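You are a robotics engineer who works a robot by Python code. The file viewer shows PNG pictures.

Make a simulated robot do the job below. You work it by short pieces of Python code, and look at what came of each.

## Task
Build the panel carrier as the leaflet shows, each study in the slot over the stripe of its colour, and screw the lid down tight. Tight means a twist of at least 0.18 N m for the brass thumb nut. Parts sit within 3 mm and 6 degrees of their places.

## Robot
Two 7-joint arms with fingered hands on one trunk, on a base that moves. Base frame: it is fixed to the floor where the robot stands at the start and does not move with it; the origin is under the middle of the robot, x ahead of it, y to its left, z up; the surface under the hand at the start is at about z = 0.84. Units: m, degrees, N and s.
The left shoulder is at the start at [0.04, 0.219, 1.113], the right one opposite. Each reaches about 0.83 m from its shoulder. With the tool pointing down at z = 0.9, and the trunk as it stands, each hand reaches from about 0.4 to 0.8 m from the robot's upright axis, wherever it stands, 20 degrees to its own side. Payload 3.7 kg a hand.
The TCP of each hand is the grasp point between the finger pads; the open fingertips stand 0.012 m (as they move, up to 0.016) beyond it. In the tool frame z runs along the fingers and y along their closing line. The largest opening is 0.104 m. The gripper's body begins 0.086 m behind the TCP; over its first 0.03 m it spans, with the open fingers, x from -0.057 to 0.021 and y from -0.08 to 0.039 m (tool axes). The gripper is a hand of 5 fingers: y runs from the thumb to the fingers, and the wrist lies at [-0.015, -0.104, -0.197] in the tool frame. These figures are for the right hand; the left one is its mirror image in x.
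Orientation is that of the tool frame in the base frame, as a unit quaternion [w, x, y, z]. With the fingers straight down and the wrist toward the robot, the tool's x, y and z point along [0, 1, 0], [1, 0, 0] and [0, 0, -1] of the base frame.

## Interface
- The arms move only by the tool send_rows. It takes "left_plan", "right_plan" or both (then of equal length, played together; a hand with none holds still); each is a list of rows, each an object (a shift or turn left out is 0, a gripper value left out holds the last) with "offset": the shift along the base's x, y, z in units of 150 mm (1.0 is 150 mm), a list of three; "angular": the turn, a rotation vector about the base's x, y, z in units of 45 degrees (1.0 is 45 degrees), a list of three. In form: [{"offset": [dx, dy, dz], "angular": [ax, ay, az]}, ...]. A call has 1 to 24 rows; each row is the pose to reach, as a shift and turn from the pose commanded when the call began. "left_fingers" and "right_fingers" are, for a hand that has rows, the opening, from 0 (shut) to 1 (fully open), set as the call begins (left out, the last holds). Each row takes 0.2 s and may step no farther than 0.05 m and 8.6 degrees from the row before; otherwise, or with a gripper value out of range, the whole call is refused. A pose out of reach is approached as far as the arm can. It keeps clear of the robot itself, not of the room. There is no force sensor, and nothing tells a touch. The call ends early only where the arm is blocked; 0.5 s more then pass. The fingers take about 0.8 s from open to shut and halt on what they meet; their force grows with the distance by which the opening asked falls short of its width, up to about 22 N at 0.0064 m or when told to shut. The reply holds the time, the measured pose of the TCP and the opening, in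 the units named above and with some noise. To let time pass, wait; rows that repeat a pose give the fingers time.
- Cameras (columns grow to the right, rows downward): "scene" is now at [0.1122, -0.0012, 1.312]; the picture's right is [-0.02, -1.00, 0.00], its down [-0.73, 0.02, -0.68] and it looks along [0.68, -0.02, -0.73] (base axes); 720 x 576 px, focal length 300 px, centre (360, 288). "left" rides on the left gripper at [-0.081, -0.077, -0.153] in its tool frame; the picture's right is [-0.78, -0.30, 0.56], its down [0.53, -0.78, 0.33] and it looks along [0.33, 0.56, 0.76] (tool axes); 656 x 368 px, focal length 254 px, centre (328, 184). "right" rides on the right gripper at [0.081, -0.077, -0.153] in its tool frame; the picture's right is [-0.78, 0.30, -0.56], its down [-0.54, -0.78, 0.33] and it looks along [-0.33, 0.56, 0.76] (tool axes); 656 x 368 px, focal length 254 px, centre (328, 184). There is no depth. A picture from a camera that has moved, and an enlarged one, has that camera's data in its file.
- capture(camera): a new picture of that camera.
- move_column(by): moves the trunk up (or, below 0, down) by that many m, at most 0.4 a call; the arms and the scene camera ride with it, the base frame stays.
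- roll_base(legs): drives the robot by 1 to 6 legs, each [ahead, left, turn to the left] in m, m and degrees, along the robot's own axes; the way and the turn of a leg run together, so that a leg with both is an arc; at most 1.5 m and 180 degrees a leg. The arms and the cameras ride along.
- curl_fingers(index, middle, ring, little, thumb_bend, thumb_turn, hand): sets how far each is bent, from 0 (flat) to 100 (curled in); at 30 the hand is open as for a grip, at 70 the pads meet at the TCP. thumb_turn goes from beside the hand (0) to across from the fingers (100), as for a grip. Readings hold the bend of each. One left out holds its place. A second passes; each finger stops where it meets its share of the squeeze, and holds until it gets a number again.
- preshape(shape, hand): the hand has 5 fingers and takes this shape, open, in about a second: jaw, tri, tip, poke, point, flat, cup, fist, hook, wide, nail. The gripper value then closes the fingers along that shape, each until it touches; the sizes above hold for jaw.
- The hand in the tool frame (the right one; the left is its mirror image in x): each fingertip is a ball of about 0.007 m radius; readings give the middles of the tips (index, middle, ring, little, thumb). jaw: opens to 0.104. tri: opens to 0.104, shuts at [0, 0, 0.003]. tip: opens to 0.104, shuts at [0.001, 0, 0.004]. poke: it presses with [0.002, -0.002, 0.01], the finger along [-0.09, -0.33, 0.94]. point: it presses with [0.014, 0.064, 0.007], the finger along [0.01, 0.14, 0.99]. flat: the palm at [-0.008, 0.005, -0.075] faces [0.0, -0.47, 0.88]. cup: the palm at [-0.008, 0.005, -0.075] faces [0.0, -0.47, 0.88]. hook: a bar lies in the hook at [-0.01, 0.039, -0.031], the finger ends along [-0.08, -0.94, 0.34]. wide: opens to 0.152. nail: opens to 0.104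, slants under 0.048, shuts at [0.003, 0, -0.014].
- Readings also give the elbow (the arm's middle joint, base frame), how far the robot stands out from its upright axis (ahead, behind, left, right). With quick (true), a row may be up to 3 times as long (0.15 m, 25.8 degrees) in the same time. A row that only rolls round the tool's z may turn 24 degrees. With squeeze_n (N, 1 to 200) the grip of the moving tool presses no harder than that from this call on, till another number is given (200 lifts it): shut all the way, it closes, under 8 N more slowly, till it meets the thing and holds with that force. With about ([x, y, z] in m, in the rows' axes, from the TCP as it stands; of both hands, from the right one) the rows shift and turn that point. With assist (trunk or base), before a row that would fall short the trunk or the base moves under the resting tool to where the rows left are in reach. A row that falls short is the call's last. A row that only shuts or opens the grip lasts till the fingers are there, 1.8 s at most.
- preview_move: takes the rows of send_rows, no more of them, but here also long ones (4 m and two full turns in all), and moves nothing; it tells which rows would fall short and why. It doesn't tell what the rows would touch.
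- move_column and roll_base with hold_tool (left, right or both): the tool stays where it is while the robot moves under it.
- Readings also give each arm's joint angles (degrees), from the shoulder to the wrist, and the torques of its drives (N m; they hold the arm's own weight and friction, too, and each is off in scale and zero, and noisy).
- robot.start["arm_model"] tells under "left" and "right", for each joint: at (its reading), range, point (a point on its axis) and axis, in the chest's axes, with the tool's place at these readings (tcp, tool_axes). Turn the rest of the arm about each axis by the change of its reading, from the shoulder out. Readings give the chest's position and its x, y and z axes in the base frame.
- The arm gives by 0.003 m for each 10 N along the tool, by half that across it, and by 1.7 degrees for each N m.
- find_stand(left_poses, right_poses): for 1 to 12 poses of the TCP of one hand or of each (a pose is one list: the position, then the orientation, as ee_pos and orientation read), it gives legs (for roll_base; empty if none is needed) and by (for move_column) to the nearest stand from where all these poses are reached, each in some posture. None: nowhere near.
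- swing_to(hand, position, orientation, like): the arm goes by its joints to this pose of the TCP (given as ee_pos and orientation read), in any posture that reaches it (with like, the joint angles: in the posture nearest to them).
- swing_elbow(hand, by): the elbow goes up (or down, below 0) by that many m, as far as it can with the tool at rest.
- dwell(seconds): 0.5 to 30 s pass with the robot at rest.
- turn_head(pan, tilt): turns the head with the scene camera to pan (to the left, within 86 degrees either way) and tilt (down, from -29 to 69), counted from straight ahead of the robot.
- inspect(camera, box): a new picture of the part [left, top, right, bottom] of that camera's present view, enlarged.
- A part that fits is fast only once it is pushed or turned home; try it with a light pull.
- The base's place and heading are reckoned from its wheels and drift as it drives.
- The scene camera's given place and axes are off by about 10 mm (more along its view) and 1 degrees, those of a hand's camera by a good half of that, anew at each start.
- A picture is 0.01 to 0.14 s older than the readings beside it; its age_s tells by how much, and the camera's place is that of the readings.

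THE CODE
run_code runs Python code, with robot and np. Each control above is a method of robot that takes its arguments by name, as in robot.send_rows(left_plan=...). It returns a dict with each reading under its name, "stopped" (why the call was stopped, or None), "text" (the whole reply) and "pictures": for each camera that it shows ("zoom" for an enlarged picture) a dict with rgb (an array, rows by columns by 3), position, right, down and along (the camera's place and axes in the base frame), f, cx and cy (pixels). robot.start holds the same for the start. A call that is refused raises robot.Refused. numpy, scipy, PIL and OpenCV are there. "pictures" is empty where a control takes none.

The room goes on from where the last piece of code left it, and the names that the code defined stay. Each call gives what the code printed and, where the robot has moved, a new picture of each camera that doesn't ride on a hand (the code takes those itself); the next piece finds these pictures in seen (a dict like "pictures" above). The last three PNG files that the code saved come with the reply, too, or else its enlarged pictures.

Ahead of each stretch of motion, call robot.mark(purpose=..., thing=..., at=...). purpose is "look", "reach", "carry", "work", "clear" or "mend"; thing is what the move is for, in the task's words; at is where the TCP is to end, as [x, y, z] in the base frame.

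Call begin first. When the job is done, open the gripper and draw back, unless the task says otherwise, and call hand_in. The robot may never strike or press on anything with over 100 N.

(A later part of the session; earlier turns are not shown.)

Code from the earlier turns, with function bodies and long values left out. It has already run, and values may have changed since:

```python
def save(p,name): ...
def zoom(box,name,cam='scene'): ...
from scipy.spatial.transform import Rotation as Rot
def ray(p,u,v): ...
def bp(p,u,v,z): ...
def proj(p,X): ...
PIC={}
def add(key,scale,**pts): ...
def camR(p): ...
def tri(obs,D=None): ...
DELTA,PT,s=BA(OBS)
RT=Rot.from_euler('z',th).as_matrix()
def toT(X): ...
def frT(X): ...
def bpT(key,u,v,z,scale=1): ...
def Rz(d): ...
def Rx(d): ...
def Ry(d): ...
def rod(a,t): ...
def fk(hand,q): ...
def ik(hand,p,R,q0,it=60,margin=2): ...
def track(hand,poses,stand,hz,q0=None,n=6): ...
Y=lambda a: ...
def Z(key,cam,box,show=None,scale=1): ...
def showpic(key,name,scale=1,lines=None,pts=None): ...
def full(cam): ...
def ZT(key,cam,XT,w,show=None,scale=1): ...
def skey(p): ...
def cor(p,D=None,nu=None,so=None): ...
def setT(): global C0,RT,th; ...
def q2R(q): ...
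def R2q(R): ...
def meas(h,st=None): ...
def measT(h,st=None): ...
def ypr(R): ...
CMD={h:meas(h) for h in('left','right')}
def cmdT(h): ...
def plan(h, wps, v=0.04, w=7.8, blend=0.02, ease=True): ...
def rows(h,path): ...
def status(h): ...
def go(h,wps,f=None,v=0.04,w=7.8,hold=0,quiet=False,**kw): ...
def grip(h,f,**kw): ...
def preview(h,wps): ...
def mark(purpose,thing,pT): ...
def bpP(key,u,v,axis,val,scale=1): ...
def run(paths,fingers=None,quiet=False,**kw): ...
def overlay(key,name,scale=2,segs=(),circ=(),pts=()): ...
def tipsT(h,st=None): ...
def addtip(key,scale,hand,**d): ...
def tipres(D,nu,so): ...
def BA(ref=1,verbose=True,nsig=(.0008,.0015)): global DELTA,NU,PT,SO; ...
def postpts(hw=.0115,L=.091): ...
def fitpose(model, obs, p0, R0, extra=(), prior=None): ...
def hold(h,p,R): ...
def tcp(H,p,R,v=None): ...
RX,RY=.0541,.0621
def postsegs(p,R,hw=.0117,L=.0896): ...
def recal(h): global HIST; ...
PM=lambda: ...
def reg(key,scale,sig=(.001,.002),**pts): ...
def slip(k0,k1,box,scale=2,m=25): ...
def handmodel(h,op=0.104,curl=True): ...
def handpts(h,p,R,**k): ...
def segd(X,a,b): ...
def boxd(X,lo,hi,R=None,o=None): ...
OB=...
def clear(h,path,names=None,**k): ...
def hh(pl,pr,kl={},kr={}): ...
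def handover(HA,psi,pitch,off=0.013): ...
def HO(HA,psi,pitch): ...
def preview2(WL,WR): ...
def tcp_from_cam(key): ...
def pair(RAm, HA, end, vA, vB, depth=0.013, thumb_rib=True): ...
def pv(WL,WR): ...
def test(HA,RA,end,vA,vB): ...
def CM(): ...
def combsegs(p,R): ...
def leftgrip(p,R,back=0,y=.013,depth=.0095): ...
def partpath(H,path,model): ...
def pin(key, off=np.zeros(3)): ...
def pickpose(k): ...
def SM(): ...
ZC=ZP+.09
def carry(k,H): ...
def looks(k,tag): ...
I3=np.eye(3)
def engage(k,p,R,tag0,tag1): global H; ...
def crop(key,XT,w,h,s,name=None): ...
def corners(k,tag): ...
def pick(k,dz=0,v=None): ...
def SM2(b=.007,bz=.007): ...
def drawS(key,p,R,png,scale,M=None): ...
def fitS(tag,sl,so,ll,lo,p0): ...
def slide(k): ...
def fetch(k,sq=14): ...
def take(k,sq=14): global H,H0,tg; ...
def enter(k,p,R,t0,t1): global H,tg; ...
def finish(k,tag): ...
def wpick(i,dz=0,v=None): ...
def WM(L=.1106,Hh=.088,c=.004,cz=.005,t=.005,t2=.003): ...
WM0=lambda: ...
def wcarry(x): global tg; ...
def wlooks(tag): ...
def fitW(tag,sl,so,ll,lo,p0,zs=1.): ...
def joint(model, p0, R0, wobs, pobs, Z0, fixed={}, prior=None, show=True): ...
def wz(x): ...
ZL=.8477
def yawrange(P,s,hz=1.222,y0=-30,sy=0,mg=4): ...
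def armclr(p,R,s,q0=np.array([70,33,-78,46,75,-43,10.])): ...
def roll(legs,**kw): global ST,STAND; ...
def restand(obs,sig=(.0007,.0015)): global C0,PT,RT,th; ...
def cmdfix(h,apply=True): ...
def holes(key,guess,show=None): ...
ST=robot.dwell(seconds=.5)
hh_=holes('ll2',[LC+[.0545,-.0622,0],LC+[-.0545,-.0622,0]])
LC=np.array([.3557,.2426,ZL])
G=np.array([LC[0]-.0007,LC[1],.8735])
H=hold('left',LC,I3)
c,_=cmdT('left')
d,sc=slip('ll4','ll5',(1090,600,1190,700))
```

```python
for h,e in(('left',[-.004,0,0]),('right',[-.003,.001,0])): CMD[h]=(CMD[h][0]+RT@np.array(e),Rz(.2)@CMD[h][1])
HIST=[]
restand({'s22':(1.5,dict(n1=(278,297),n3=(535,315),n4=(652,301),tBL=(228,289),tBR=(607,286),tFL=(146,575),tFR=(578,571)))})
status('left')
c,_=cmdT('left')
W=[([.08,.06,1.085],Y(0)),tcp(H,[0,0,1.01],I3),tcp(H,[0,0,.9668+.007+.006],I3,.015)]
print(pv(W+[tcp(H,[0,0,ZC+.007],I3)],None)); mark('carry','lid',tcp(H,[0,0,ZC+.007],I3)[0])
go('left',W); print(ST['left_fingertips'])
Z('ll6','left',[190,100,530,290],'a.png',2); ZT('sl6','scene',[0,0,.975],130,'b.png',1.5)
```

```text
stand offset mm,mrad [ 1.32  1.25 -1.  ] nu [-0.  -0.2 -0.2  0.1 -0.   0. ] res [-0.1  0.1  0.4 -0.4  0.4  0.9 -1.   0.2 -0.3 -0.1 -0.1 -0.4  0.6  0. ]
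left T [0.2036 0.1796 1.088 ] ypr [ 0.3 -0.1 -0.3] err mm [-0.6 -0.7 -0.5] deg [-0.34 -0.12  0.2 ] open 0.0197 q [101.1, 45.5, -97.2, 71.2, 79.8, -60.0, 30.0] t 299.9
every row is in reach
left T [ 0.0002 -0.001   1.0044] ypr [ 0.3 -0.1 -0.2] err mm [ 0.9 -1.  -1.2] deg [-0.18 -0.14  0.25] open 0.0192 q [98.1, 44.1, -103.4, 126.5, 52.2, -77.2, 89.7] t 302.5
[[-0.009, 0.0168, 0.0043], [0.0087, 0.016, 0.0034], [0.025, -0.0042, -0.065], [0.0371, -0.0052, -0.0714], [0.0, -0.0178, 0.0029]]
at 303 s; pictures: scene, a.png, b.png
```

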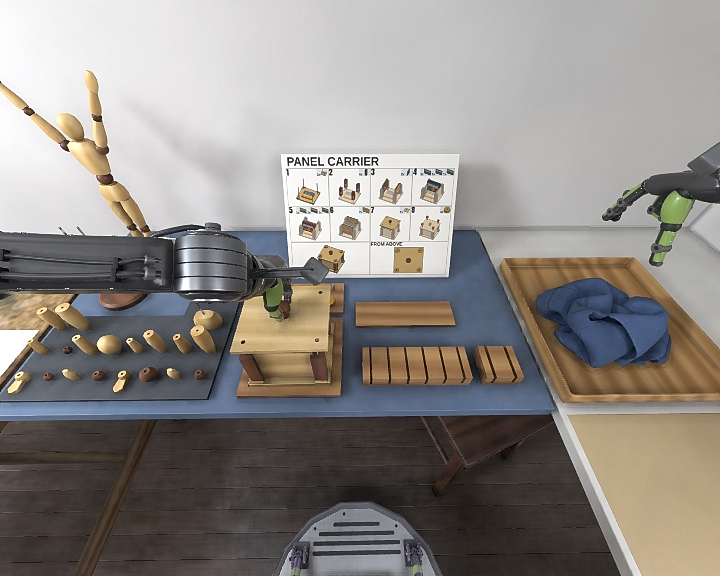

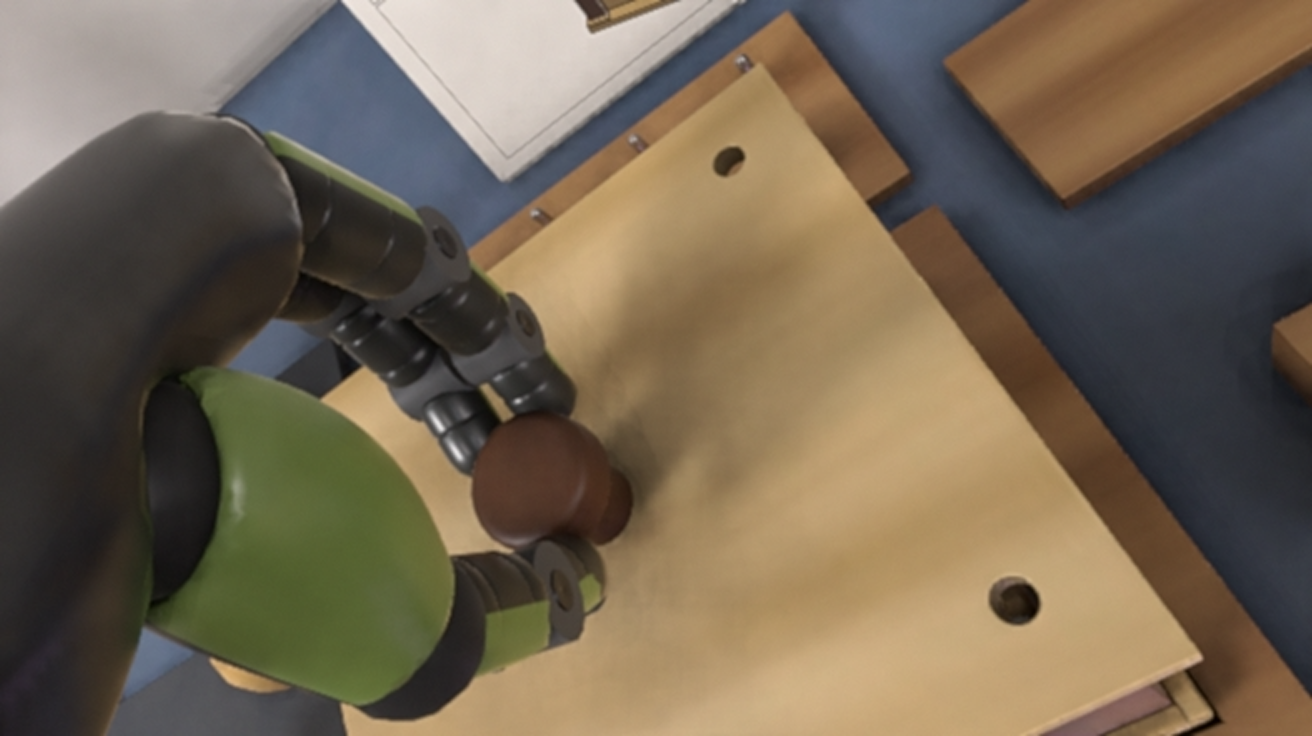

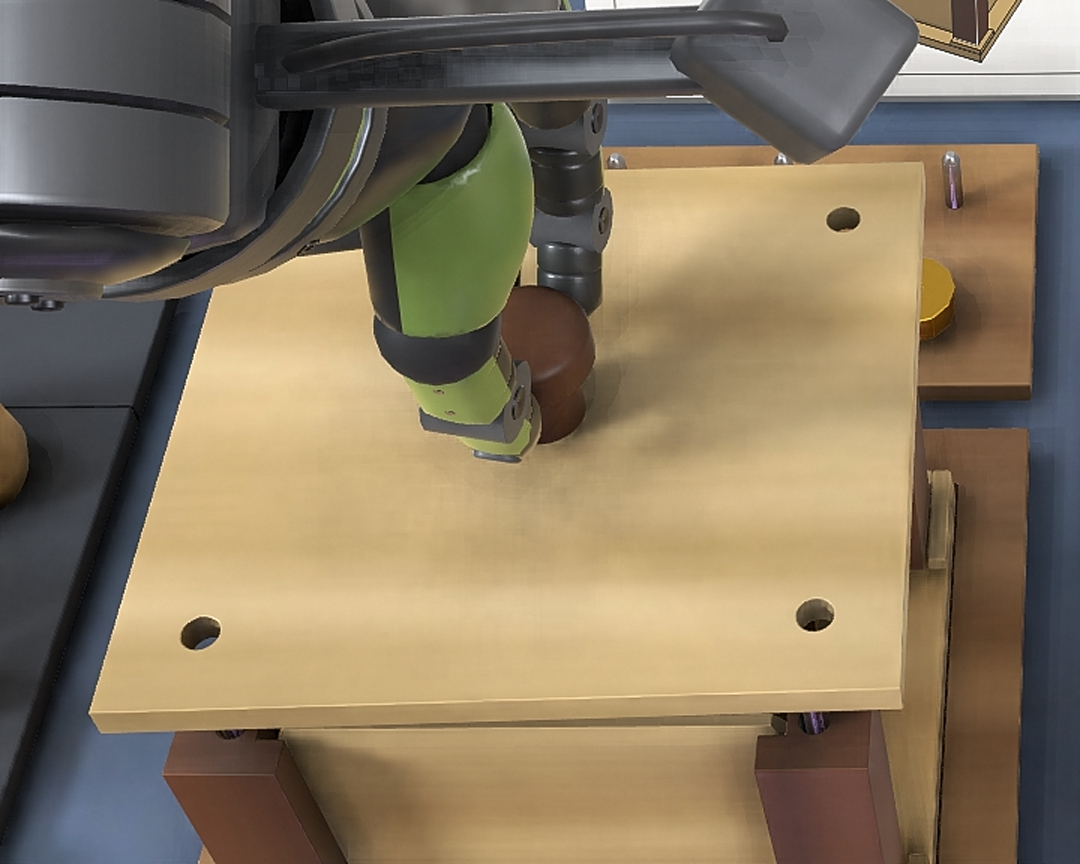

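```python
for n,(u,v,z) in dict(qFL0=(116,651,ZC),qFL1=(201,650,ZC),qFR1=(541,646,ZC),qFR0=(623,644,ZC),nbBR=(745,199,.849),nbFR=(739,373,.849),jBR=(738,404,.849)).items():
    PT[n]=frT(bpT('s22',u,v,z,1.5)); print(n,toT(PT[n]).round(4),end=' ')
print()
def LM(a=.0718,b=.081):
    d={}
    for n,(x,y) in dict(FL=(-1,1),FR=(-1,-1),BL=(1,1),BR=(1,-1)).items():
        d['h'+n]=np.array([x*.0544,y*.0622,0]); d['c'+n]=np.array([x*a,y*b,0]); d['d'+n]=np.array([x*a,y*b,-.007])
    return d
reg('sl6',1.5,qFL0=(163,775),qFL1=(278,773),qFR1=(755,770),qFR0=(873,768),nbBR=(1039,144),nbFR=(1033,386),jBR=(1028,428))
pin('ll6'); reg('ll6',2,sig=(.001,.002),nbBR=(787,11),nbFR=(912,172),jBR=(938,205)); print(tcp_from_cam('ll6')[0],cmdT('left')[0])
ol={'sl6':(1.5,dict(hFL=(201,633),hFR=(815,615),hBR=(843,219),cFL=(89,712),cFR=(901,689),cBR=(924,162),dFL=(102,733),dFR=(901,709))),
    'll6':(2,dict(hBR=(729,162),hFR=(1014,600),cBR=(761,63),cFR=(1203,657)))}
p0=np.array([0,0,.9798])
fitpose(LM,{'sl6':ol['sl6']},p0,I3,extra=(.0718,.081),prior=[10,10,.7,10,10,10])
fitpose(LM,{'ll6':ol['ll6']},p0,I3,prior=[10,10,.7,1,1,10])
p,R=fitpose(LM,ol,p0,I3,extra=(.0718,.081),prior=[10,10,1,10,10,10])
print({n:toT(PT[n]).round(4) for n in('tFL','tFR','tBL','tBR')}); print([bpT('s22',*uv,.9668,1.5).round(4) for uv in[(146,575),(578,571),(228,289),(607,286)]])
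```

```text
qFL0 [-0.0656  0.0739  0.9454] qFL1 [-0.0656  0.0492  0.9454] qFR1 [-0.0654 -0.0499  0.9454] qFR0 [-0.065  -0.0739  0.9454] nbBR [ 0.2041 -0.1004  0.849 ] nbFR [ 0.1091 -0.1001  0.849 ] jBR [ 0.0938 -0.1001  0.849 ] 
reg sl6 [-0.9 -0.8  2.  -0.3  0.5 -0.8] res [-0.2  0.2  2.1  0.6 -0.1 -0.9 -2.5 -1.4  0.4 -0.2 -1.3  0.1  1.1  1. ]
pin [ 0.5  1.8  0.1  1.4 -0.6  5.2]
reg ll6 [-0.4 -0.8  0.2  1.5 -0.3  0.3] res [ 1.2 -0.3 -0.   0.6 -1.2 -0.4]
[ 0.0016 -0.0008  1.0067] [-0.0007 -0.      1.0056]
fit p [ 0.0033 -0.0015  0.9791] rot xyz deg vs nominal [-0.2   0.61  1.23] extra [72.35 80.  ] sd mm [0.51 0.26 0.67] deg [0.24 0.26 0.12]
 res [-0.   0.1  0.4  0.3  1.   0.2  0.3  0.9 -1.1  0.3 -0.5 -0.3 -1.  -0.9  0.8 -0.8  0.2 -0.1 -0.6 -0.   0.1  0.1]
fit p [ 0.0019 -0.0017  0.9803] rot xyz deg vs nominal [-0.36 -0.09  1.18] extra [] sd mm [0.33 0.18 0.74] deg [0.6  0.5  0.17]
 res [-0.5  0.4  0.3  2.5  0.9 -0.3 -0.3 -1.5  0.1 -0.1  0.4 -0.4 -0.1  0.1]
fit p [ 0.0023 -0.0021  0.9804] rot xyz deg vs nominal [-0.32  0.89  1.2 ] extra [72.47 79.84] sd mm [0.23 0.13 0.35] deg [0.2 0.2 0.1]
 res [-0.3  0.   1.4 -0.   2.3  0.1  0.1  1.3 -0.4  0.3  0.5 -0.6 -1.1 -0.4  1.4 -0.6  0.5  0.2 -0.   0.4 -0.6  0.8 -2.5  0.   0.1 -0.1  0.4 -0.   0.1
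  0.1]
{'tFL': array([-0.0531,  0.0623,  0.9668]), 'tFR': array([-0.0533, -0.0622,  0.9668]), 'tBL': array([0.0545, 0.0623, 0.9668]), 'tBR': array([ 0.0548, -0.0622,  0.9668])}
[array([-0.0533,  0.0622,  0.9668]), array([-0.0533, -0.0619,  0.9668]), array([0.0546, 0.0618, 0.9668]), array([ 0.0547, -0.0624,  0.9668])]
at 303 s; pictures: none, as the robot has not moved
```

```python
p=np.array([.0023,-.0019,.9802]); R=Rot.from_rotvec(np.radians([-.3,.6,1.2])).as_matrix(); H=hold('left',p,R); tg=np.array([.0007,0,0])
go('left',[tcp(H,tg+[0,0,.9668+.007+.0012],I3,.003)],w=1.3); print(ST['left_fingertips'])
Z('ll7','left',[190,100,530,290],None,2); ZT('sl7','scene',[0,0,.975],130,'b.png',1.5)
ZT('h1','left',[-.0535,-.0622,.972],50,'a.png',2); ZT('h2','left',[.0545,-.0622,.972],50,'c.png',2)
```

```text
left T [-0.002   0.0012  0.9995] ypr [-1.1 -0.6 -0.2] err mm [ 0.6 -0.7 -0.9] deg [-0.46  0.05  0.05] open 0.0192 q [97.3, 44.9, -104.0, 127.4, 50.5, -76.3, 89.2] t 303.4
[[-0.009, 0.0168, 0.0043], [0.0087, 0.016, 0.0034], [0.025, -0.0042, -0.065], [0.0371, -0.0052, -0.0714], [0.0, -0.0178, 0.0029]]
at 303 s; pictures: scene, b.png, a.png, c.png
```

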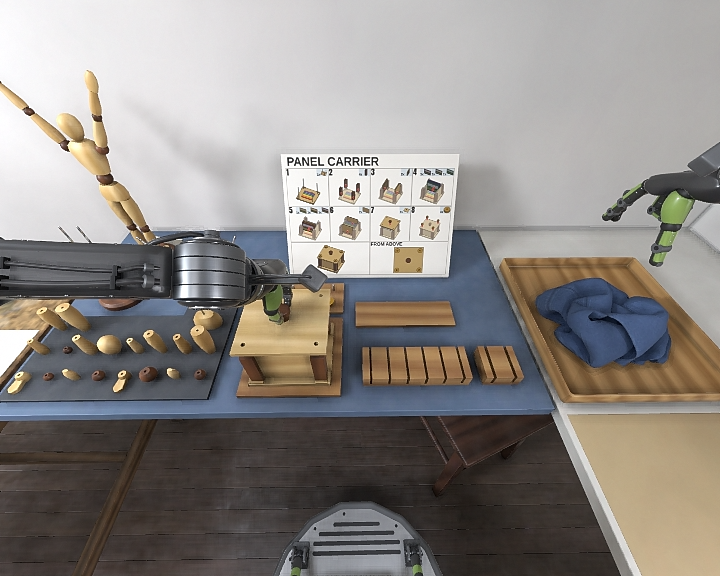

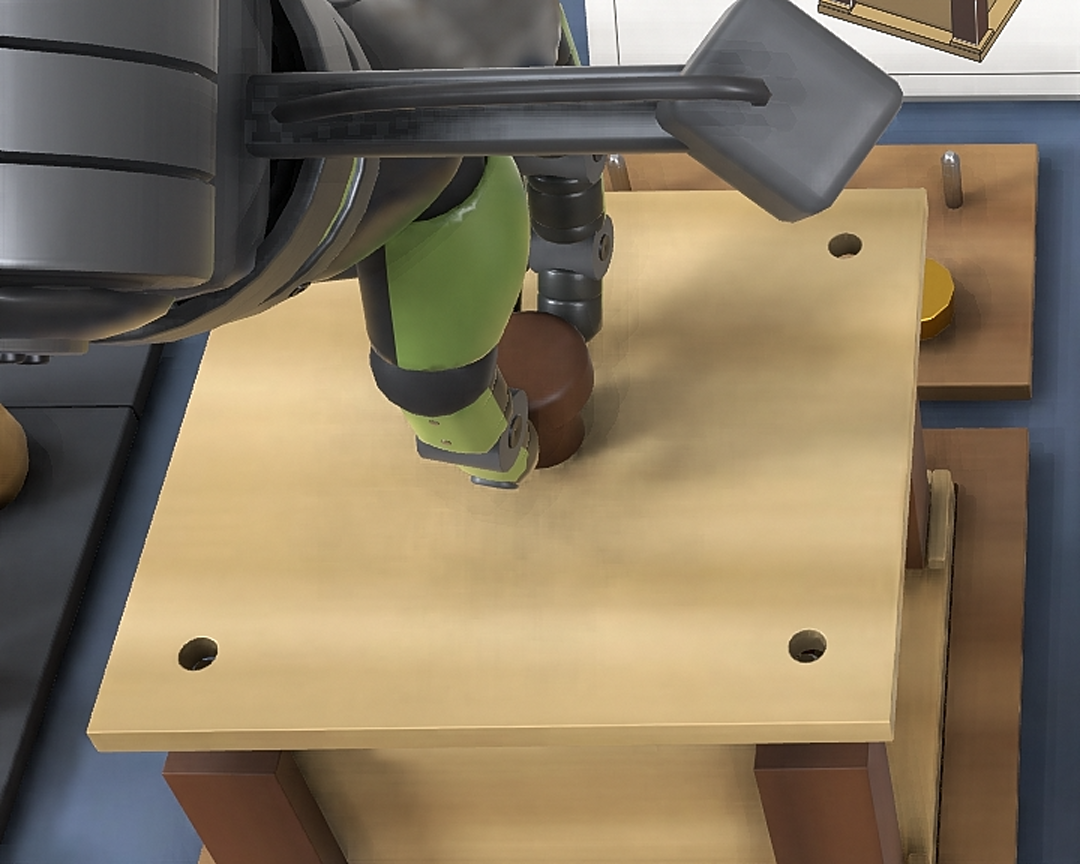

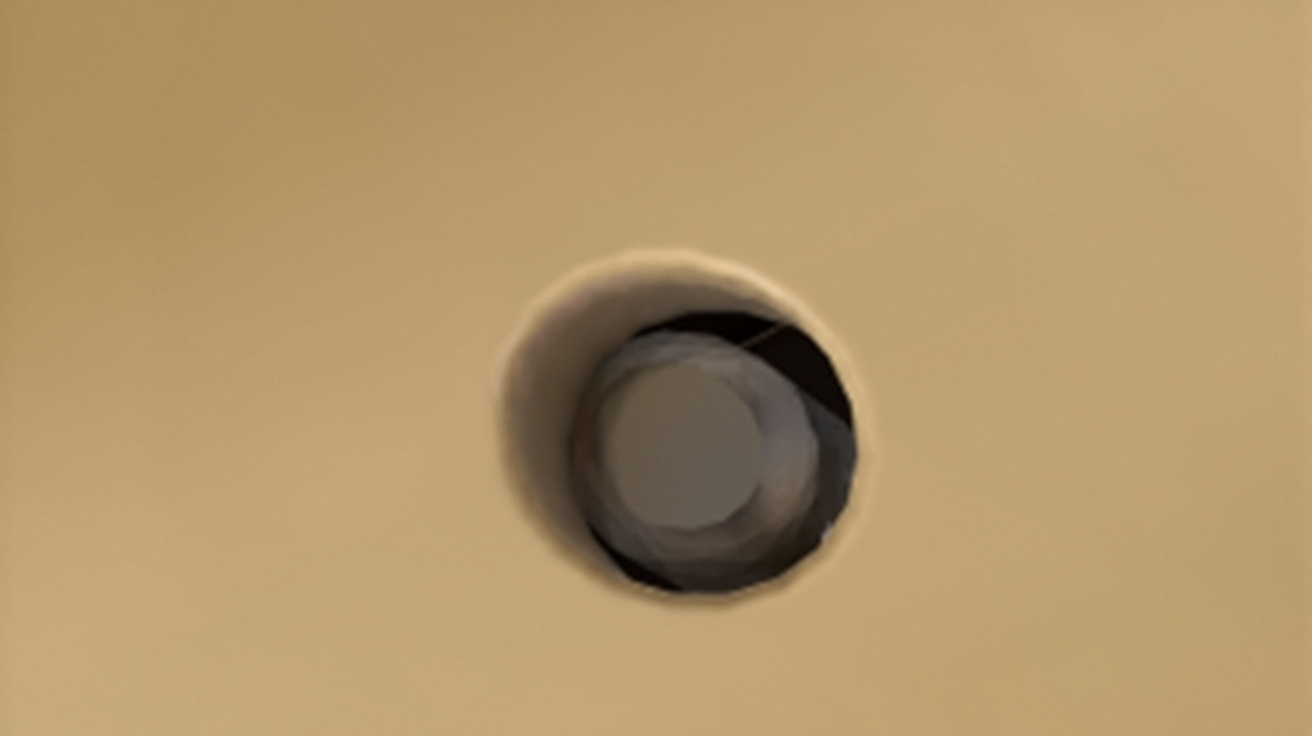

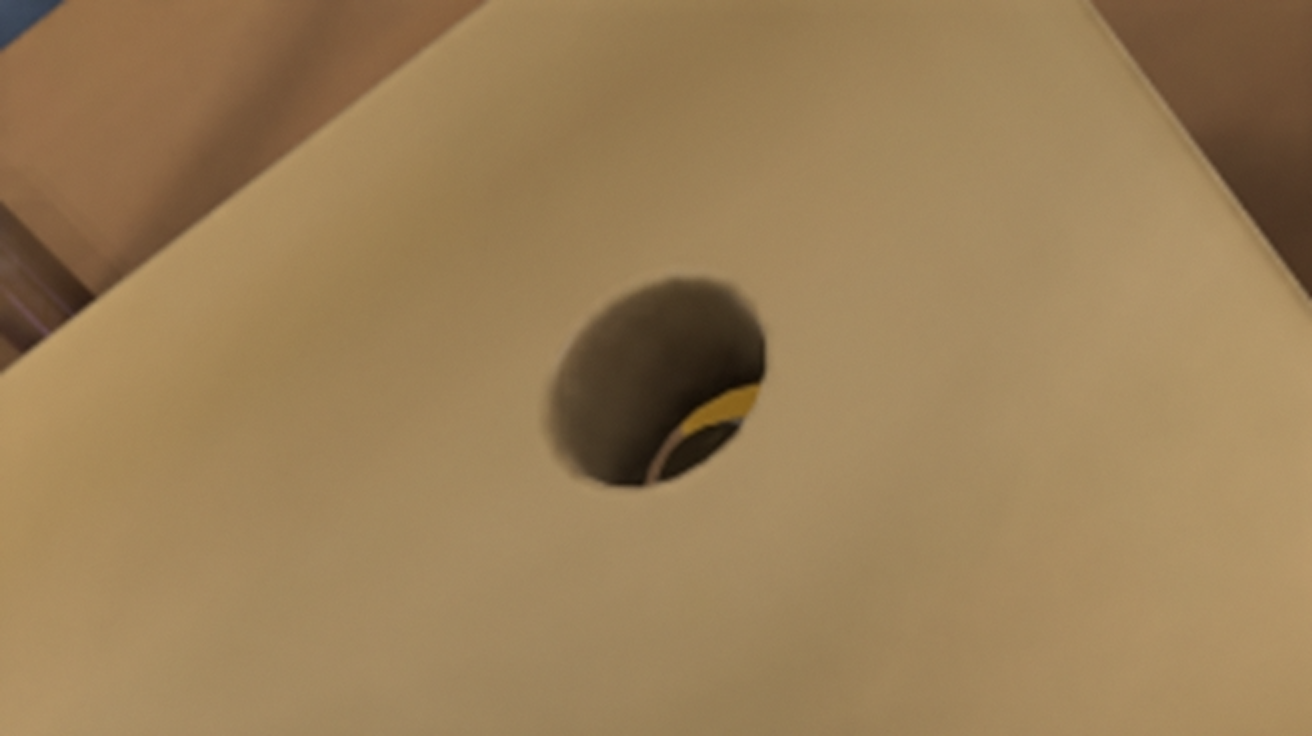

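```python
pin('h1')
zt=.975
a=bpT('h1',683,445,.9668,2); b=bpT('h1',683,428,zt,2); b2=bpT('h1',738,478,zt-.007,2); print('rod',a,'hole top',b,'bottom',b2,'diff',(a-b)*1000,(a-b2)*1000)
hb=bpT('h2',657,381,zt,2); print('BR hole',hb,'FR->BR',hb-b)
reg('sl7',1.5,qFL0=(163,775),qFL1=(278,773),qFR1=(755,770),qFR0=(873,768),nbBR=(1039,144),nbFR=(1033,386),jBR=(1028,428))
print([bpT('sl7',*uv,zt,1.5).round(4) for uv in[(198,654),(807,646),(845,244)]])
print('rod far edge',bpT('h2',690,437,.9668,2),'hole far edge',bpT('h2',688,417,zt-.007,2))
```

```text
pin [ 0.7  0.6 -0.5  1.1 -5.4  6.8]
rod [-0.0552 -0.0605  0.9668] hole top [-0.0564 -0.0615  0.975 ] bottom [-0.0567 -0.0613  0.968 ] diff [ 1.1868  0.9907 -8.2   ] [ 1.4555  0.785  -1.2   ]
BR hole [ 0.0517 -0.0618  0.975 ] FR->BR [ 0.1081 -0.0003  0.    ]
reg sl7 [-0.9 -0.8  2.  -0.3  0.5 -0.8] res [-0.2  0.2  2.1  0.6 -0.1 -0.9 -2.5 -1.4  0.4 -0.2 -1.3  0.1  1.1  1. ]
[array([-0.0546,  0.0609,  0.975 ]), array([-0.054 , -0.0629,  0.975 ]), array([ 0.0546, -0.0626,  0.975 ])]
rod far edge [ 0.0553 -0.0609  0.9668] hole far edge [ 0.0551 -0.0614  0.968 ]
at 303 s; pictures: none, as the robot has not moved
```

```python
tg=np.array([.0007+.0013,.0008,0])
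go('left',[tcp(H,tg+[0,0,.9668+.007+.0008],I3,.0016),tcp(H,tg+[0,0,.9668+.007-.0045],I3,.0025)],w=1.3); print(ST['left_fingertips'])
Z('ll8','left',[190,100,530,290],'a.png',2); ZT('sl8','scene',[0,0,.975],130,'b.png',1.5); slip('ll7','ll8',(960,550,1070,660))
```

```text
left T [-0.0009  0.0027  0.9946] ypr [-1.  -0.5 -0.1] err mm [ 0.3  0.1 -0.1] deg [-0.37  0.12  0.22] open 0.0193 q [96.5, 45.0, -104.3, 127.0, 49.6, -75.8, 89.1] t 304.7
[[-0.009, 0.0168, 0.0043], [0.0091, 0.0165, 0.004], [0.025, -0.0042, -0.065], [0.0371, -0.0052, -0.0714], [0.0011, -0.0182, 0.0028]]
slip px [-1  1] score 0.98
at 305 s; pictures: scene, a.png, b.png
```

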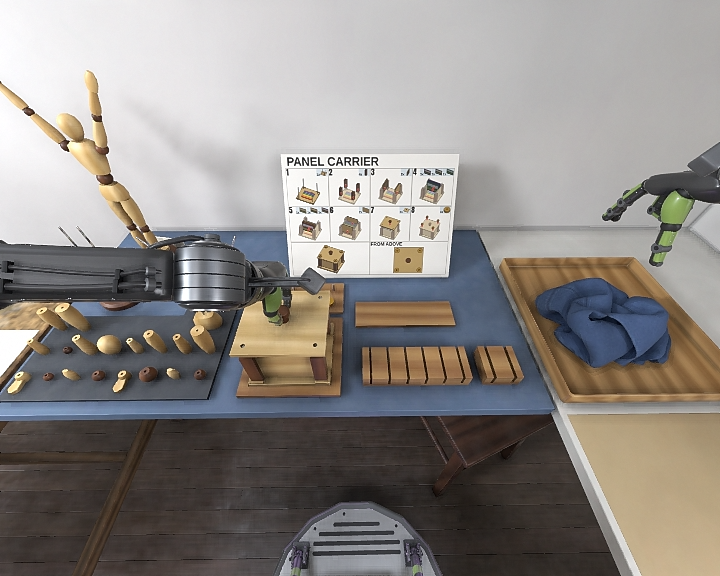

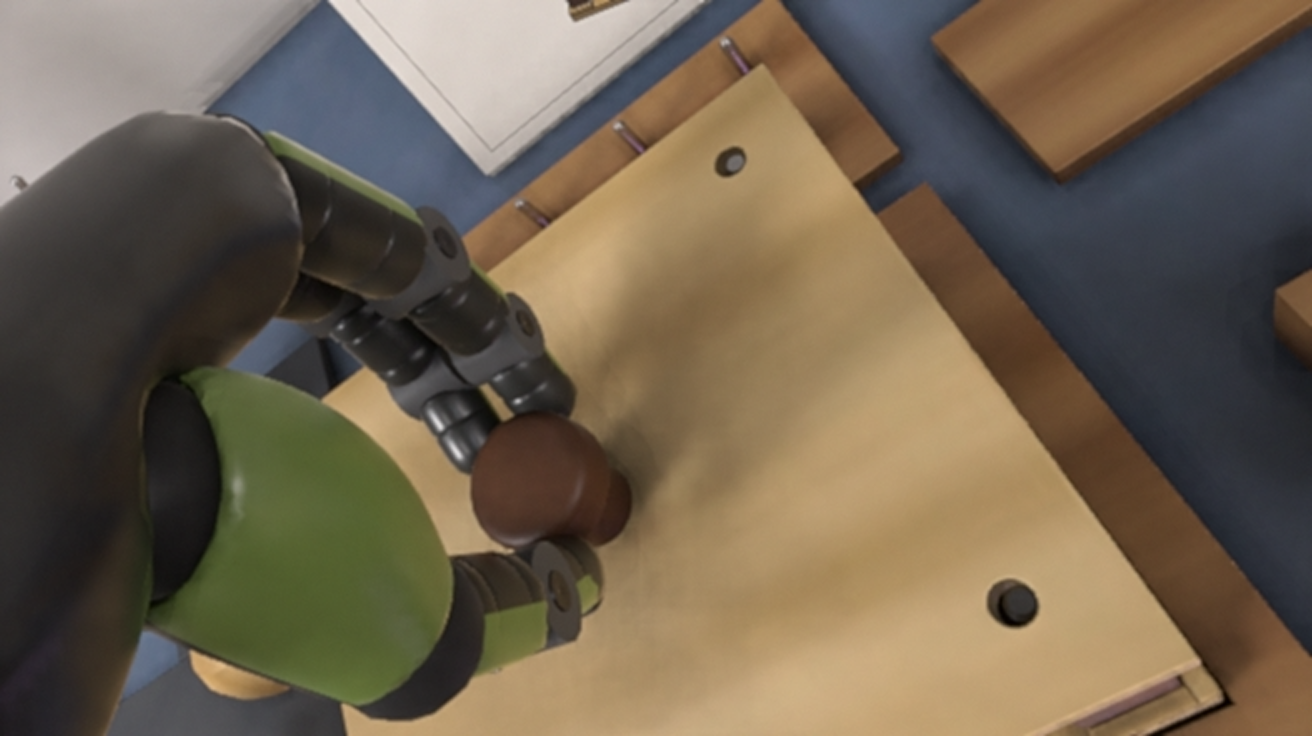

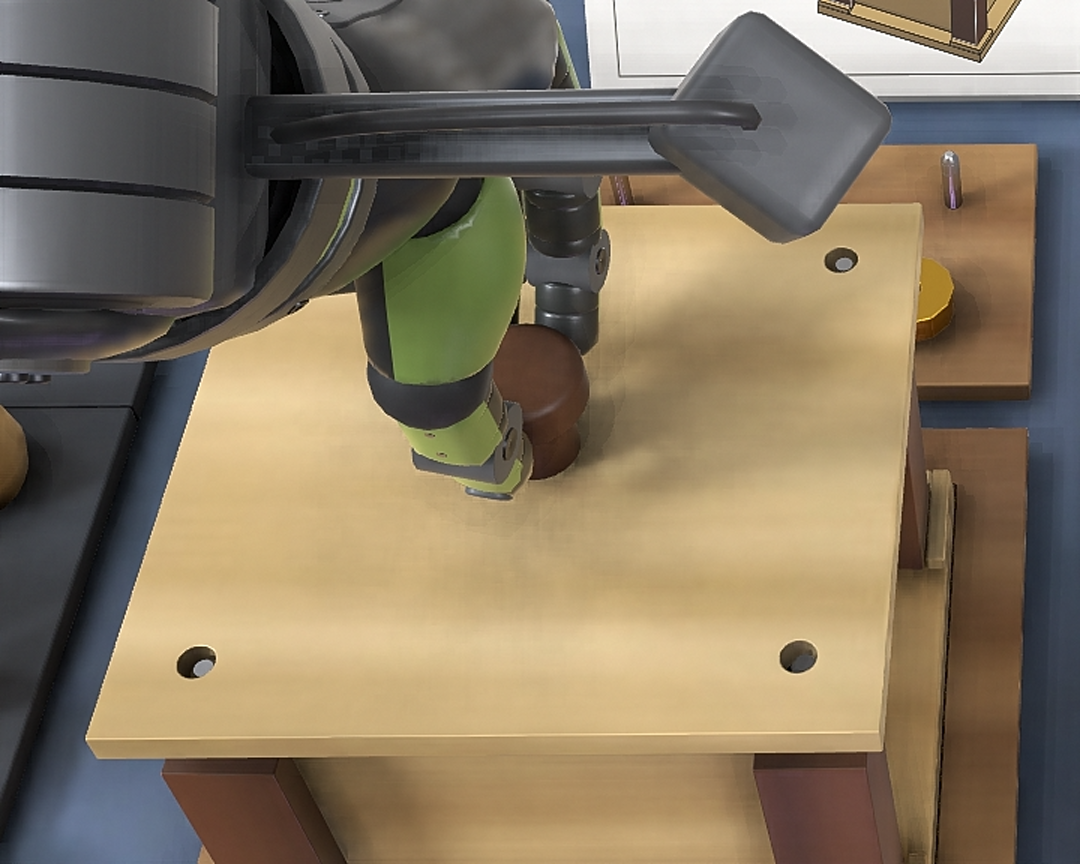

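```python
go('left',[tcp(H,tg+[0,0,.956],I3,.005),tcp(H,tg+[0,0,ZC+.007-.001],I3,.003)],w=1.3); print(ST['left_fingertips'])
Z('ll9','left',[190,100,530,290],'a.png',2); ZT('sl9','scene',[0,0,.95],130,'b.png',1.5)
```

```text
left T [-0.0013  0.0017  0.9782] ypr [-1.1 -0.9 -0. ] err mm [-0.1 -0.9  1.4] deg [-0.34 -0.29  0.05] open 0.0193 q [94.1, 44.5, -105.3, 126.7, 46.0, -75.3, 90.5] t 306.2
[[-0.009, 0.0168, 0.0043], [0.009, 0.0173, 0.003], [0.025, -0.0042, -0.065], [0.0371, -0.0052, -0.0714], [0.0011, -0.0182, 0.0028]]
at 306 s; pictures: scene, a.png, b.png
```

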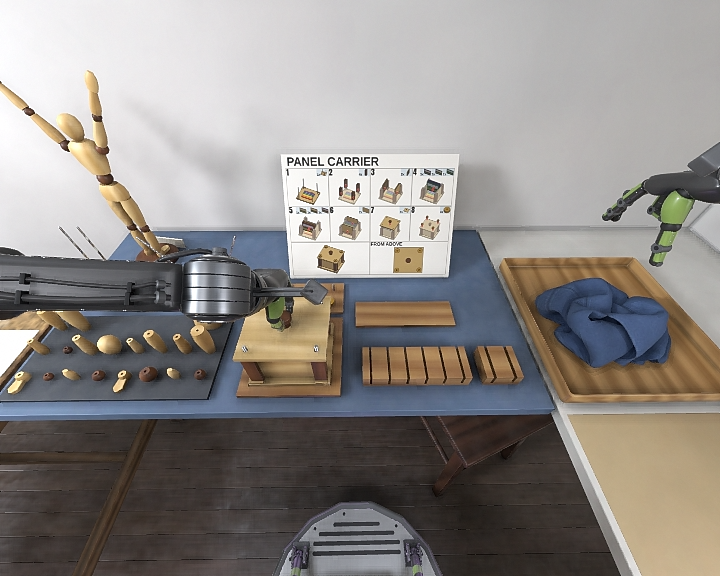

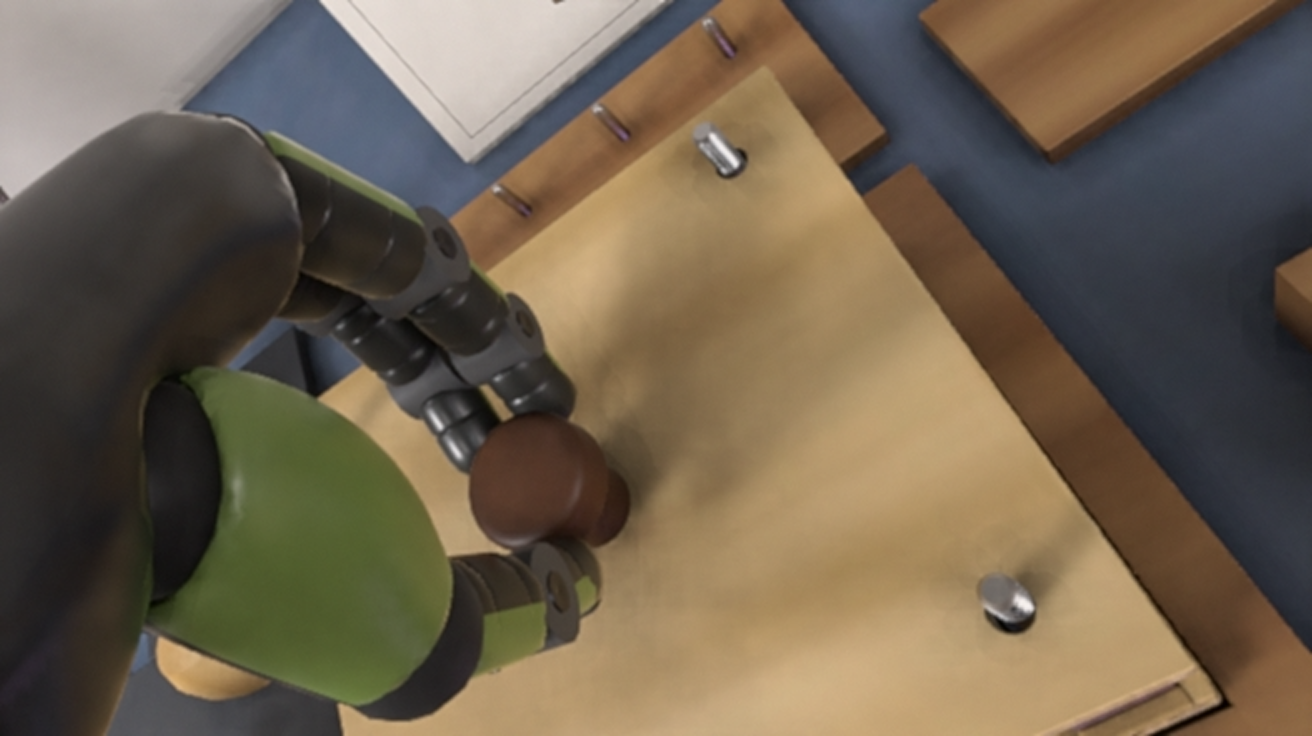

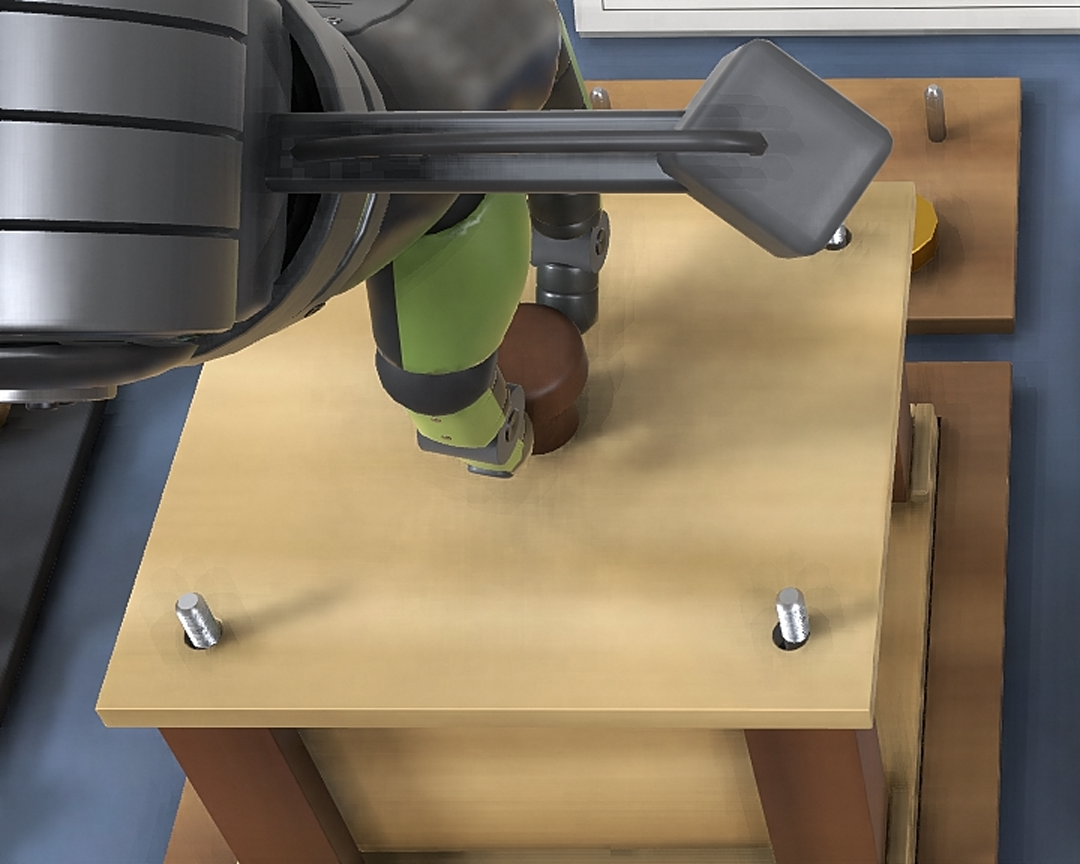

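```python
showpic('lw7','a.png',2)
crop('s20',toT(PT['n3']),160,128,6,'b.png')
C=cor(PIC['lw7']); n4=toT(PT['n4'])
print(np.linalg.norm(bpT('lw7',543,216,.8601,2)-bpT('lw7',636,199,.8601,2)),np.linalg.norm(bpT('lw7',586,166,.8601,2)-bpT('lw7',583,253,.8601,2)))
def cyl(X,c,r,z1): 
    dr=np.linalg.norm(X[:,:2]-c[:2],axis=1)-r; dz=X[:,2]-z1
    return np.where((dr>0)&(dz>0),np.hypot(dr,dz),np.maximum(dr,dz))
OB['box']=lambda X: boxd(X,np.array([-.072,-.081,.84]),np.array([.0735,.081,.9525]))
OB['knob']=lambda X: cyl(X,np.zeros(2),.013,.9805)
OB['tops']=lambda X: np.min([cyl(X,np.array([x,y]),.012,.968) for x in(RX,-RX) for y in(RY,-RY)],0)
OB['pegs']=lambda X: np.min([cyl(X,np.array([.18,y]),.003,.866) for y in(.075,.025,-.025,-.075)],0)
for n in('n1','n2','n3','n4'):
    P=toT(PT[n]); OB['nuts']=lambda X: np.min([cyl(X,toT(PT[m]),.012,.861) for m in('n1','n2','n3','n4') if m!=n],0)
    for yw in(-110,-90,-75,-60,-45,45,60,75,90):
        print(n,yw,end=' '); clear('left',[(frT([P[0],P[1],.86+dz]),RT@Y(yw)) for dz in(0,.03,.06,.09,.12)],names=['mrod','box','knob','tops','nuts','pegs','leaf'],op=.036)
```

```text
0.026242034115148263 0.027171223678901946
n1 -110 {'mrod': (-37, 0), 'box': (34, 0), 'knob': (104, 0), 'tops': (42, 0), 'nuts': (9, 0), 'pegs': (25, 0), 'leaf': (74, 0)} of 5
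n1 -90 {'mrod': (-15, 0), 'box': (46, 0), 'knob': (115, 0), 'tops': (52, 0), 'nuts': (7, 0), 'pegs': (20, 0), 'leaf': (72, 0)} of 5
n1 -75 {'mrod': (-10, 1), 'box': (46, 0), 'knob': (109, 0), 'tops': (52, 0), 'nuts': (9, 0), 'pegs': (13, 0), 'leaf': (76, 0)} of 5
n1 -60 {'mrod': (-6, 2), 'box': (40, 0), 'knob': (81, 0), 'tops': (34, 0), 'nuts': (14, 0), 'pegs': (6, 0), 'leaf': (74, 0)} of 5
n1 -45 {'mrod': (-6, 2), 'box': (33, 0), 'knob': (54, 0), 'tops': (22, 0), 'nuts': (20, 0), 'pegs': (0, 0), 'leaf': (73, 0)} of 5
n1 45 {'mrod': (0, 4), 'box': (6, 0), 'knob': (44, 0), 'tops': (-1, 0), 'nuts': (13, 0), 'pegs': (16, 0), 'leaf': (85, 0)} of 5
n1 60 {'mrod': (-1, 4), 'box': (5, 0), 'knob': (51, 0), 'tops': (8, 0), 'nuts': (9, 0), 'pegs': (23, 0), 'leaf': (91, 0)} of 5
n1 75 {'mrod': (7, 4), 'box': (8, 0), 'knob': (63, 0), 'tops': (9, 0), 'nuts': (7, 0), 'pegs': (30, 0), 'leaf': (95, 0)} of 5
n1 90 {'mrod': (17, 3), 'box': (12, 0), 'knob': (77, 0), 'tops': (17, 0), 'nuts': (9, 0), 'pegs': (28, 0), 'leaf': (76, 0)} of 5
n2 -110 {'mrod': (-19, 0), 'box': (18, 0), 'knob': (79, 0), 'tops': (43, 0), 'nuts': (3, 0), 'pegs': (30, 0), 'leaf': (86, 0)} of 5
n2 -90 {'mrod': (-1, 0), 'box': (31, 0), 'knob': (82, 0), 'tops': (30, 0), 'nuts': (4, 0), 'pegs': (24, 0), 'leaf': (80, 0)} of 5
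n2 -75 {'mrod': (19, 0), 'box': (18, 0), 'knob': (56, 0), 'tops': (23, 0), 'nuts': (3, 0), 'pegs': (24, 0), 'leaf': (79, 0)} of 5
n2 -60 {'mrod': (36, 2), 'box': (5, 0), 'knob': (30, 0), 'tops': (15, 0), 'nuts': (3, 0), 'pegs': (22, 0), 'leaf': (80, 0)} of 5
n2 -45 {'mrod': (43, 2), 'box': (-6, 0), 'knob': (10, 0), 'tops': (2, 0), 'nuts': (7, 0), 'pegs': (16, 0), 'leaf': (82, 0)} of 5
n2 45 {'mrod': (51, 4), 'box': (-1, 0), 'knob': (22, 0), 'tops': (2, 0), 'nuts': (7, 0), 'pegs': (24, 0), 'leaf': (84, 0)} of 5
n2 60 {'mrod': (51, 4), 'box': (-1, 0), 'knob': (33, 0), 'tops': (7, 0), 'nuts': (7, 0), 'pegs': (26, 0), 'leaf': (88, 0)} of 5
n2 75 {'mrod': (50, 4), 'box': (-1, 0), 'knob': (47, 0), 'tops': (6, 0), 'nuts': (6, 0), 'pegs': (30, 0), 'leaf': (93, 0)} of 5
n2 90 {'mrod': (53, 4), 'box': (-4, 0), 'knob': (54, 0), 'tops': (2, 0), 'nuts': (3, 0), 'pegs': (36, 0), 'leaf': (89, 0)} of 5
n3 -110 {'mrod': (13, 0), 'box': (24, 0), 'knob': (79, 0), 'tops': (22, 0), 'nuts': (-1, 0), 'pegs': (28, 0), 'leaf': (81, 0)} of 5
n3 -90 {'mrod': (15, 0), 'box': (32, 0), 'knob': (44, 0), 'tops': (17, 0), 'nuts': (1, 0), 'pegs': (23, 0), 'leaf': (76, 0)} of 5
n3 -75 {'mrod': (33, 0), 'box': (23, 0), 'knob': (20, 0), 'tops': (22, 0), 'nuts': (0, 0), 'pegs': (23, 0), 'leaf': (74, 0)} of 5
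n3 -60 {'mrod': (58, 0), 'box': (11, 0), 'knob': (6, 0), 'tops': (21, 0), 'nuts': (0, 0), 'pegs': (17, 0), 'leaf': (76, 0)} of 5
n3 -45 {'mrod': (78, 0), 'box': (0, 0), 'knob': (8, 0), 'tops': (12, 0), 'nuts': (3, 0), 'pegs': (10, 0), 'leaf': (77, 0)} of 5
n3 45 {'mrod': (94, 3), 'box': (0, 0), 'knob': (42, 0), 'tops': (-5, 0), 'nuts': (10, 0), 'pegs': (19, 0), 'leaf': (78, 0)} of 5
n3 60 {'mrod': (95, 4), 'box': (0, 0), 'knob': (53, 0), 'tops': (-1, 0), 'nuts': (5, 0), 'pegs': (23, 0), 'leaf': (82, 0)} of 5
n3 75 {'mrod': (94, 4), 'box': (2, 0), 'knob': (60, 0), 'tops': (6, 0), 'nuts': (2, 0), 'pegs': (26, 0), 'leaf': (87, 0)} of 5
n3 90 {'mrod': (94, 4), 'box': (1, 0), 'knob': (58, 0), 'tops': (8, 0), 'nuts': (0, 0), 'pegs': (31, 0), 'leaf': (84, 0)} of 5
n4 -110 {'mrod': (54, 0), 'box': (34, 0), 'knob': (59, 0), 'tops': (26, 0), 'nuts': (5, 0), 'pegs': (23, 0), 'leaf': (76, 0)} of 5
n4 -90 {'mrod': (48, 0), 'box': (32, 0), 'knob': (27, 0), 'tops': (31, 0), 'nuts': (0, 0), 'pegs': (23, 0), 'leaf': (71, 0)} of 5
n4 -75 {'mrod': (59, 0), 'box': (29, 0), 'knob': (14, 0), 'tops': (33, 0), 'nuts': (0, 0), 'pegs': (17, 0), 'leaf': (69, 0)} of 5
n4 -60 {'mrod': (80, 0), 'box': (16, 0), 'knob': (20, 0), 'tops': (22, 0), 'nuts': (3, 0), 'pegs': (10, 0), 'leaf': (71, 0)} of 5
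n4 -45 {'mrod': (106, 0), 'box': (6, 0), 'knob': (40, 0), 'tops': (20, 0), 'nuts': (9, 0), 'pegs': (4, 0), 'leaf': (71, 0)} of 5
n4 45 {'mrod': (133, 3), 'box': (2, 0), 'knob': (73, 0), 'tops': (0, 0), 'nuts': (6, 0), 'pegs': (18, 0), 'leaf': (73, 0)} of 5
n4 60 {'mrod': (138, 4), 'box': (3, 0), 'knob': (80, 0), 'tops': (3, 0), 'nuts': (1, 0), 'pegs': (17, 0), 'leaf': (76, 0)} of 5
n4 75 {'mrod': (138, 4), 'box': (6, 0), 'knob': (77, 0), 'tops': (11, 0), 'nuts': (-1, 0), 'pegs': (19, 0), 'leaf': (82, 0)} of 5
n4 90 {'mrod': (136, 4), 'box': (6, 0), 'knob': (75, 0), 'tops': (12, 0), 'nuts': (1, 0), 'pegs': (25, 0), 'leaf': (79, 0)} of 5
at 306 s; pictures: a.png, b.png
```

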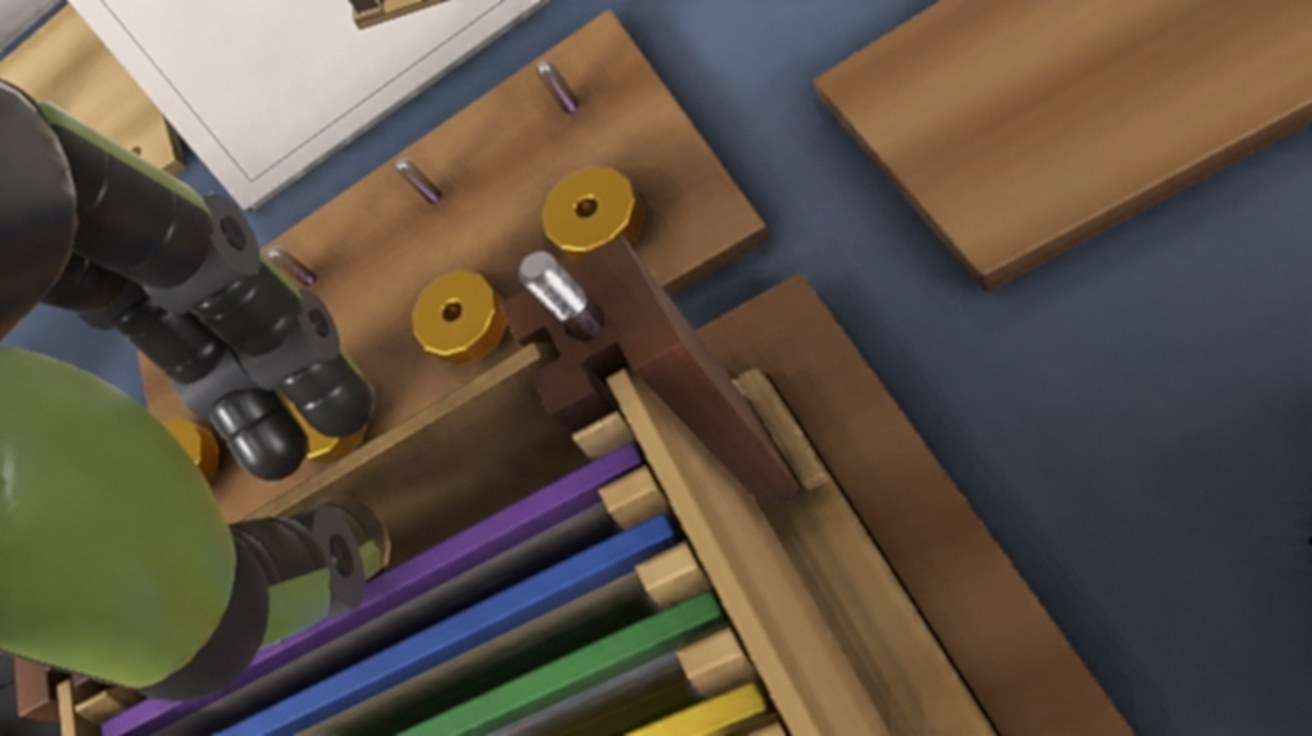

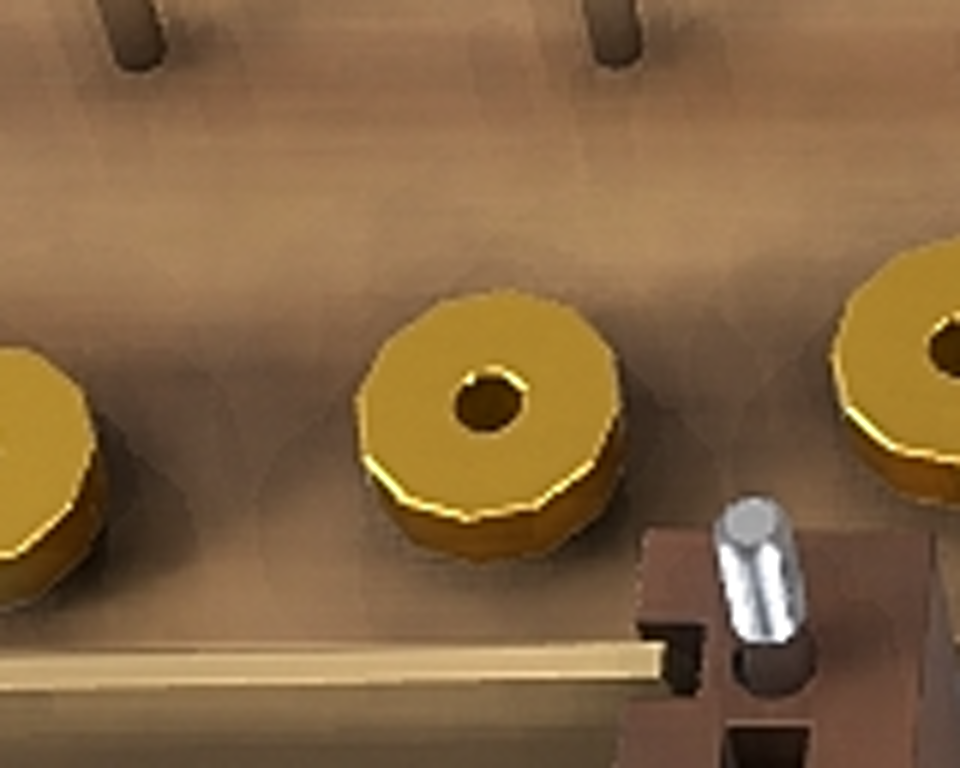

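```python
z=PIC['s20']; u,v=proj(cor(z),PT['n3']); print(u,v); u0=int(u)-80; v0=int(v)-64
f6=lambda a,b:(u0+a/6,v0+b/6)
top=bpT('s20',*f6(476,520),.8601); print('front top',top,'bottom',bpP('s20',*f6(481,561),0,top[0]))
print('diam',np.linalg.norm(bpT('s20',*f6(356,405),.8601)-bpT('s20',*f6(622,405),.8601)),'hole',np.linalg.norm(bpT('s20',*f6(454,403),.8601)-bpT('s20',*f6(524,403),.8601)))
print('board FR',toT(tri([('s20',767/1.5,579/1.5),('s22',739/1.5,373/1.5),('lw7',768/2,227/2),('ll6',912/2,172/2)])),'BR',toT(tri([('s20',773/1.5,382/1.5),('s22',745/1.5,199/1.5),('lw7',612/2,10/2),('ll6',787/2,11/2)])))
print('n3',toT(tri([('s20',560/1.5,520/1.5),('s22',535/1.5,315/1.5),('lw7',452/2,312/2)])))
t=bpT('sb0c',535,213,.8601,1.5); print(t,bpP('sb0c',538,232,0,t[0],1.5))
Z('lf','scene',[405,203,455,243],'a.png',1.5)
```

```text
372.29561146055494 344.31684718919144
front top [ 0.116  -0.0196  0.8601] bottom [ 0.116  -0.019   0.8523]
diam 0.0262322760632035 hole 0.006904869103155479
board FR [ 0.108  -0.1003  0.8498] BR [ 0.2088 -0.1002  0.8427]
n3 [ 0.1245 -0.02    0.867 ]
[0.1107 0.0298 0.8601] [0.1107 0.0305 0.8513]
at 306 s; pictures: a.png
```

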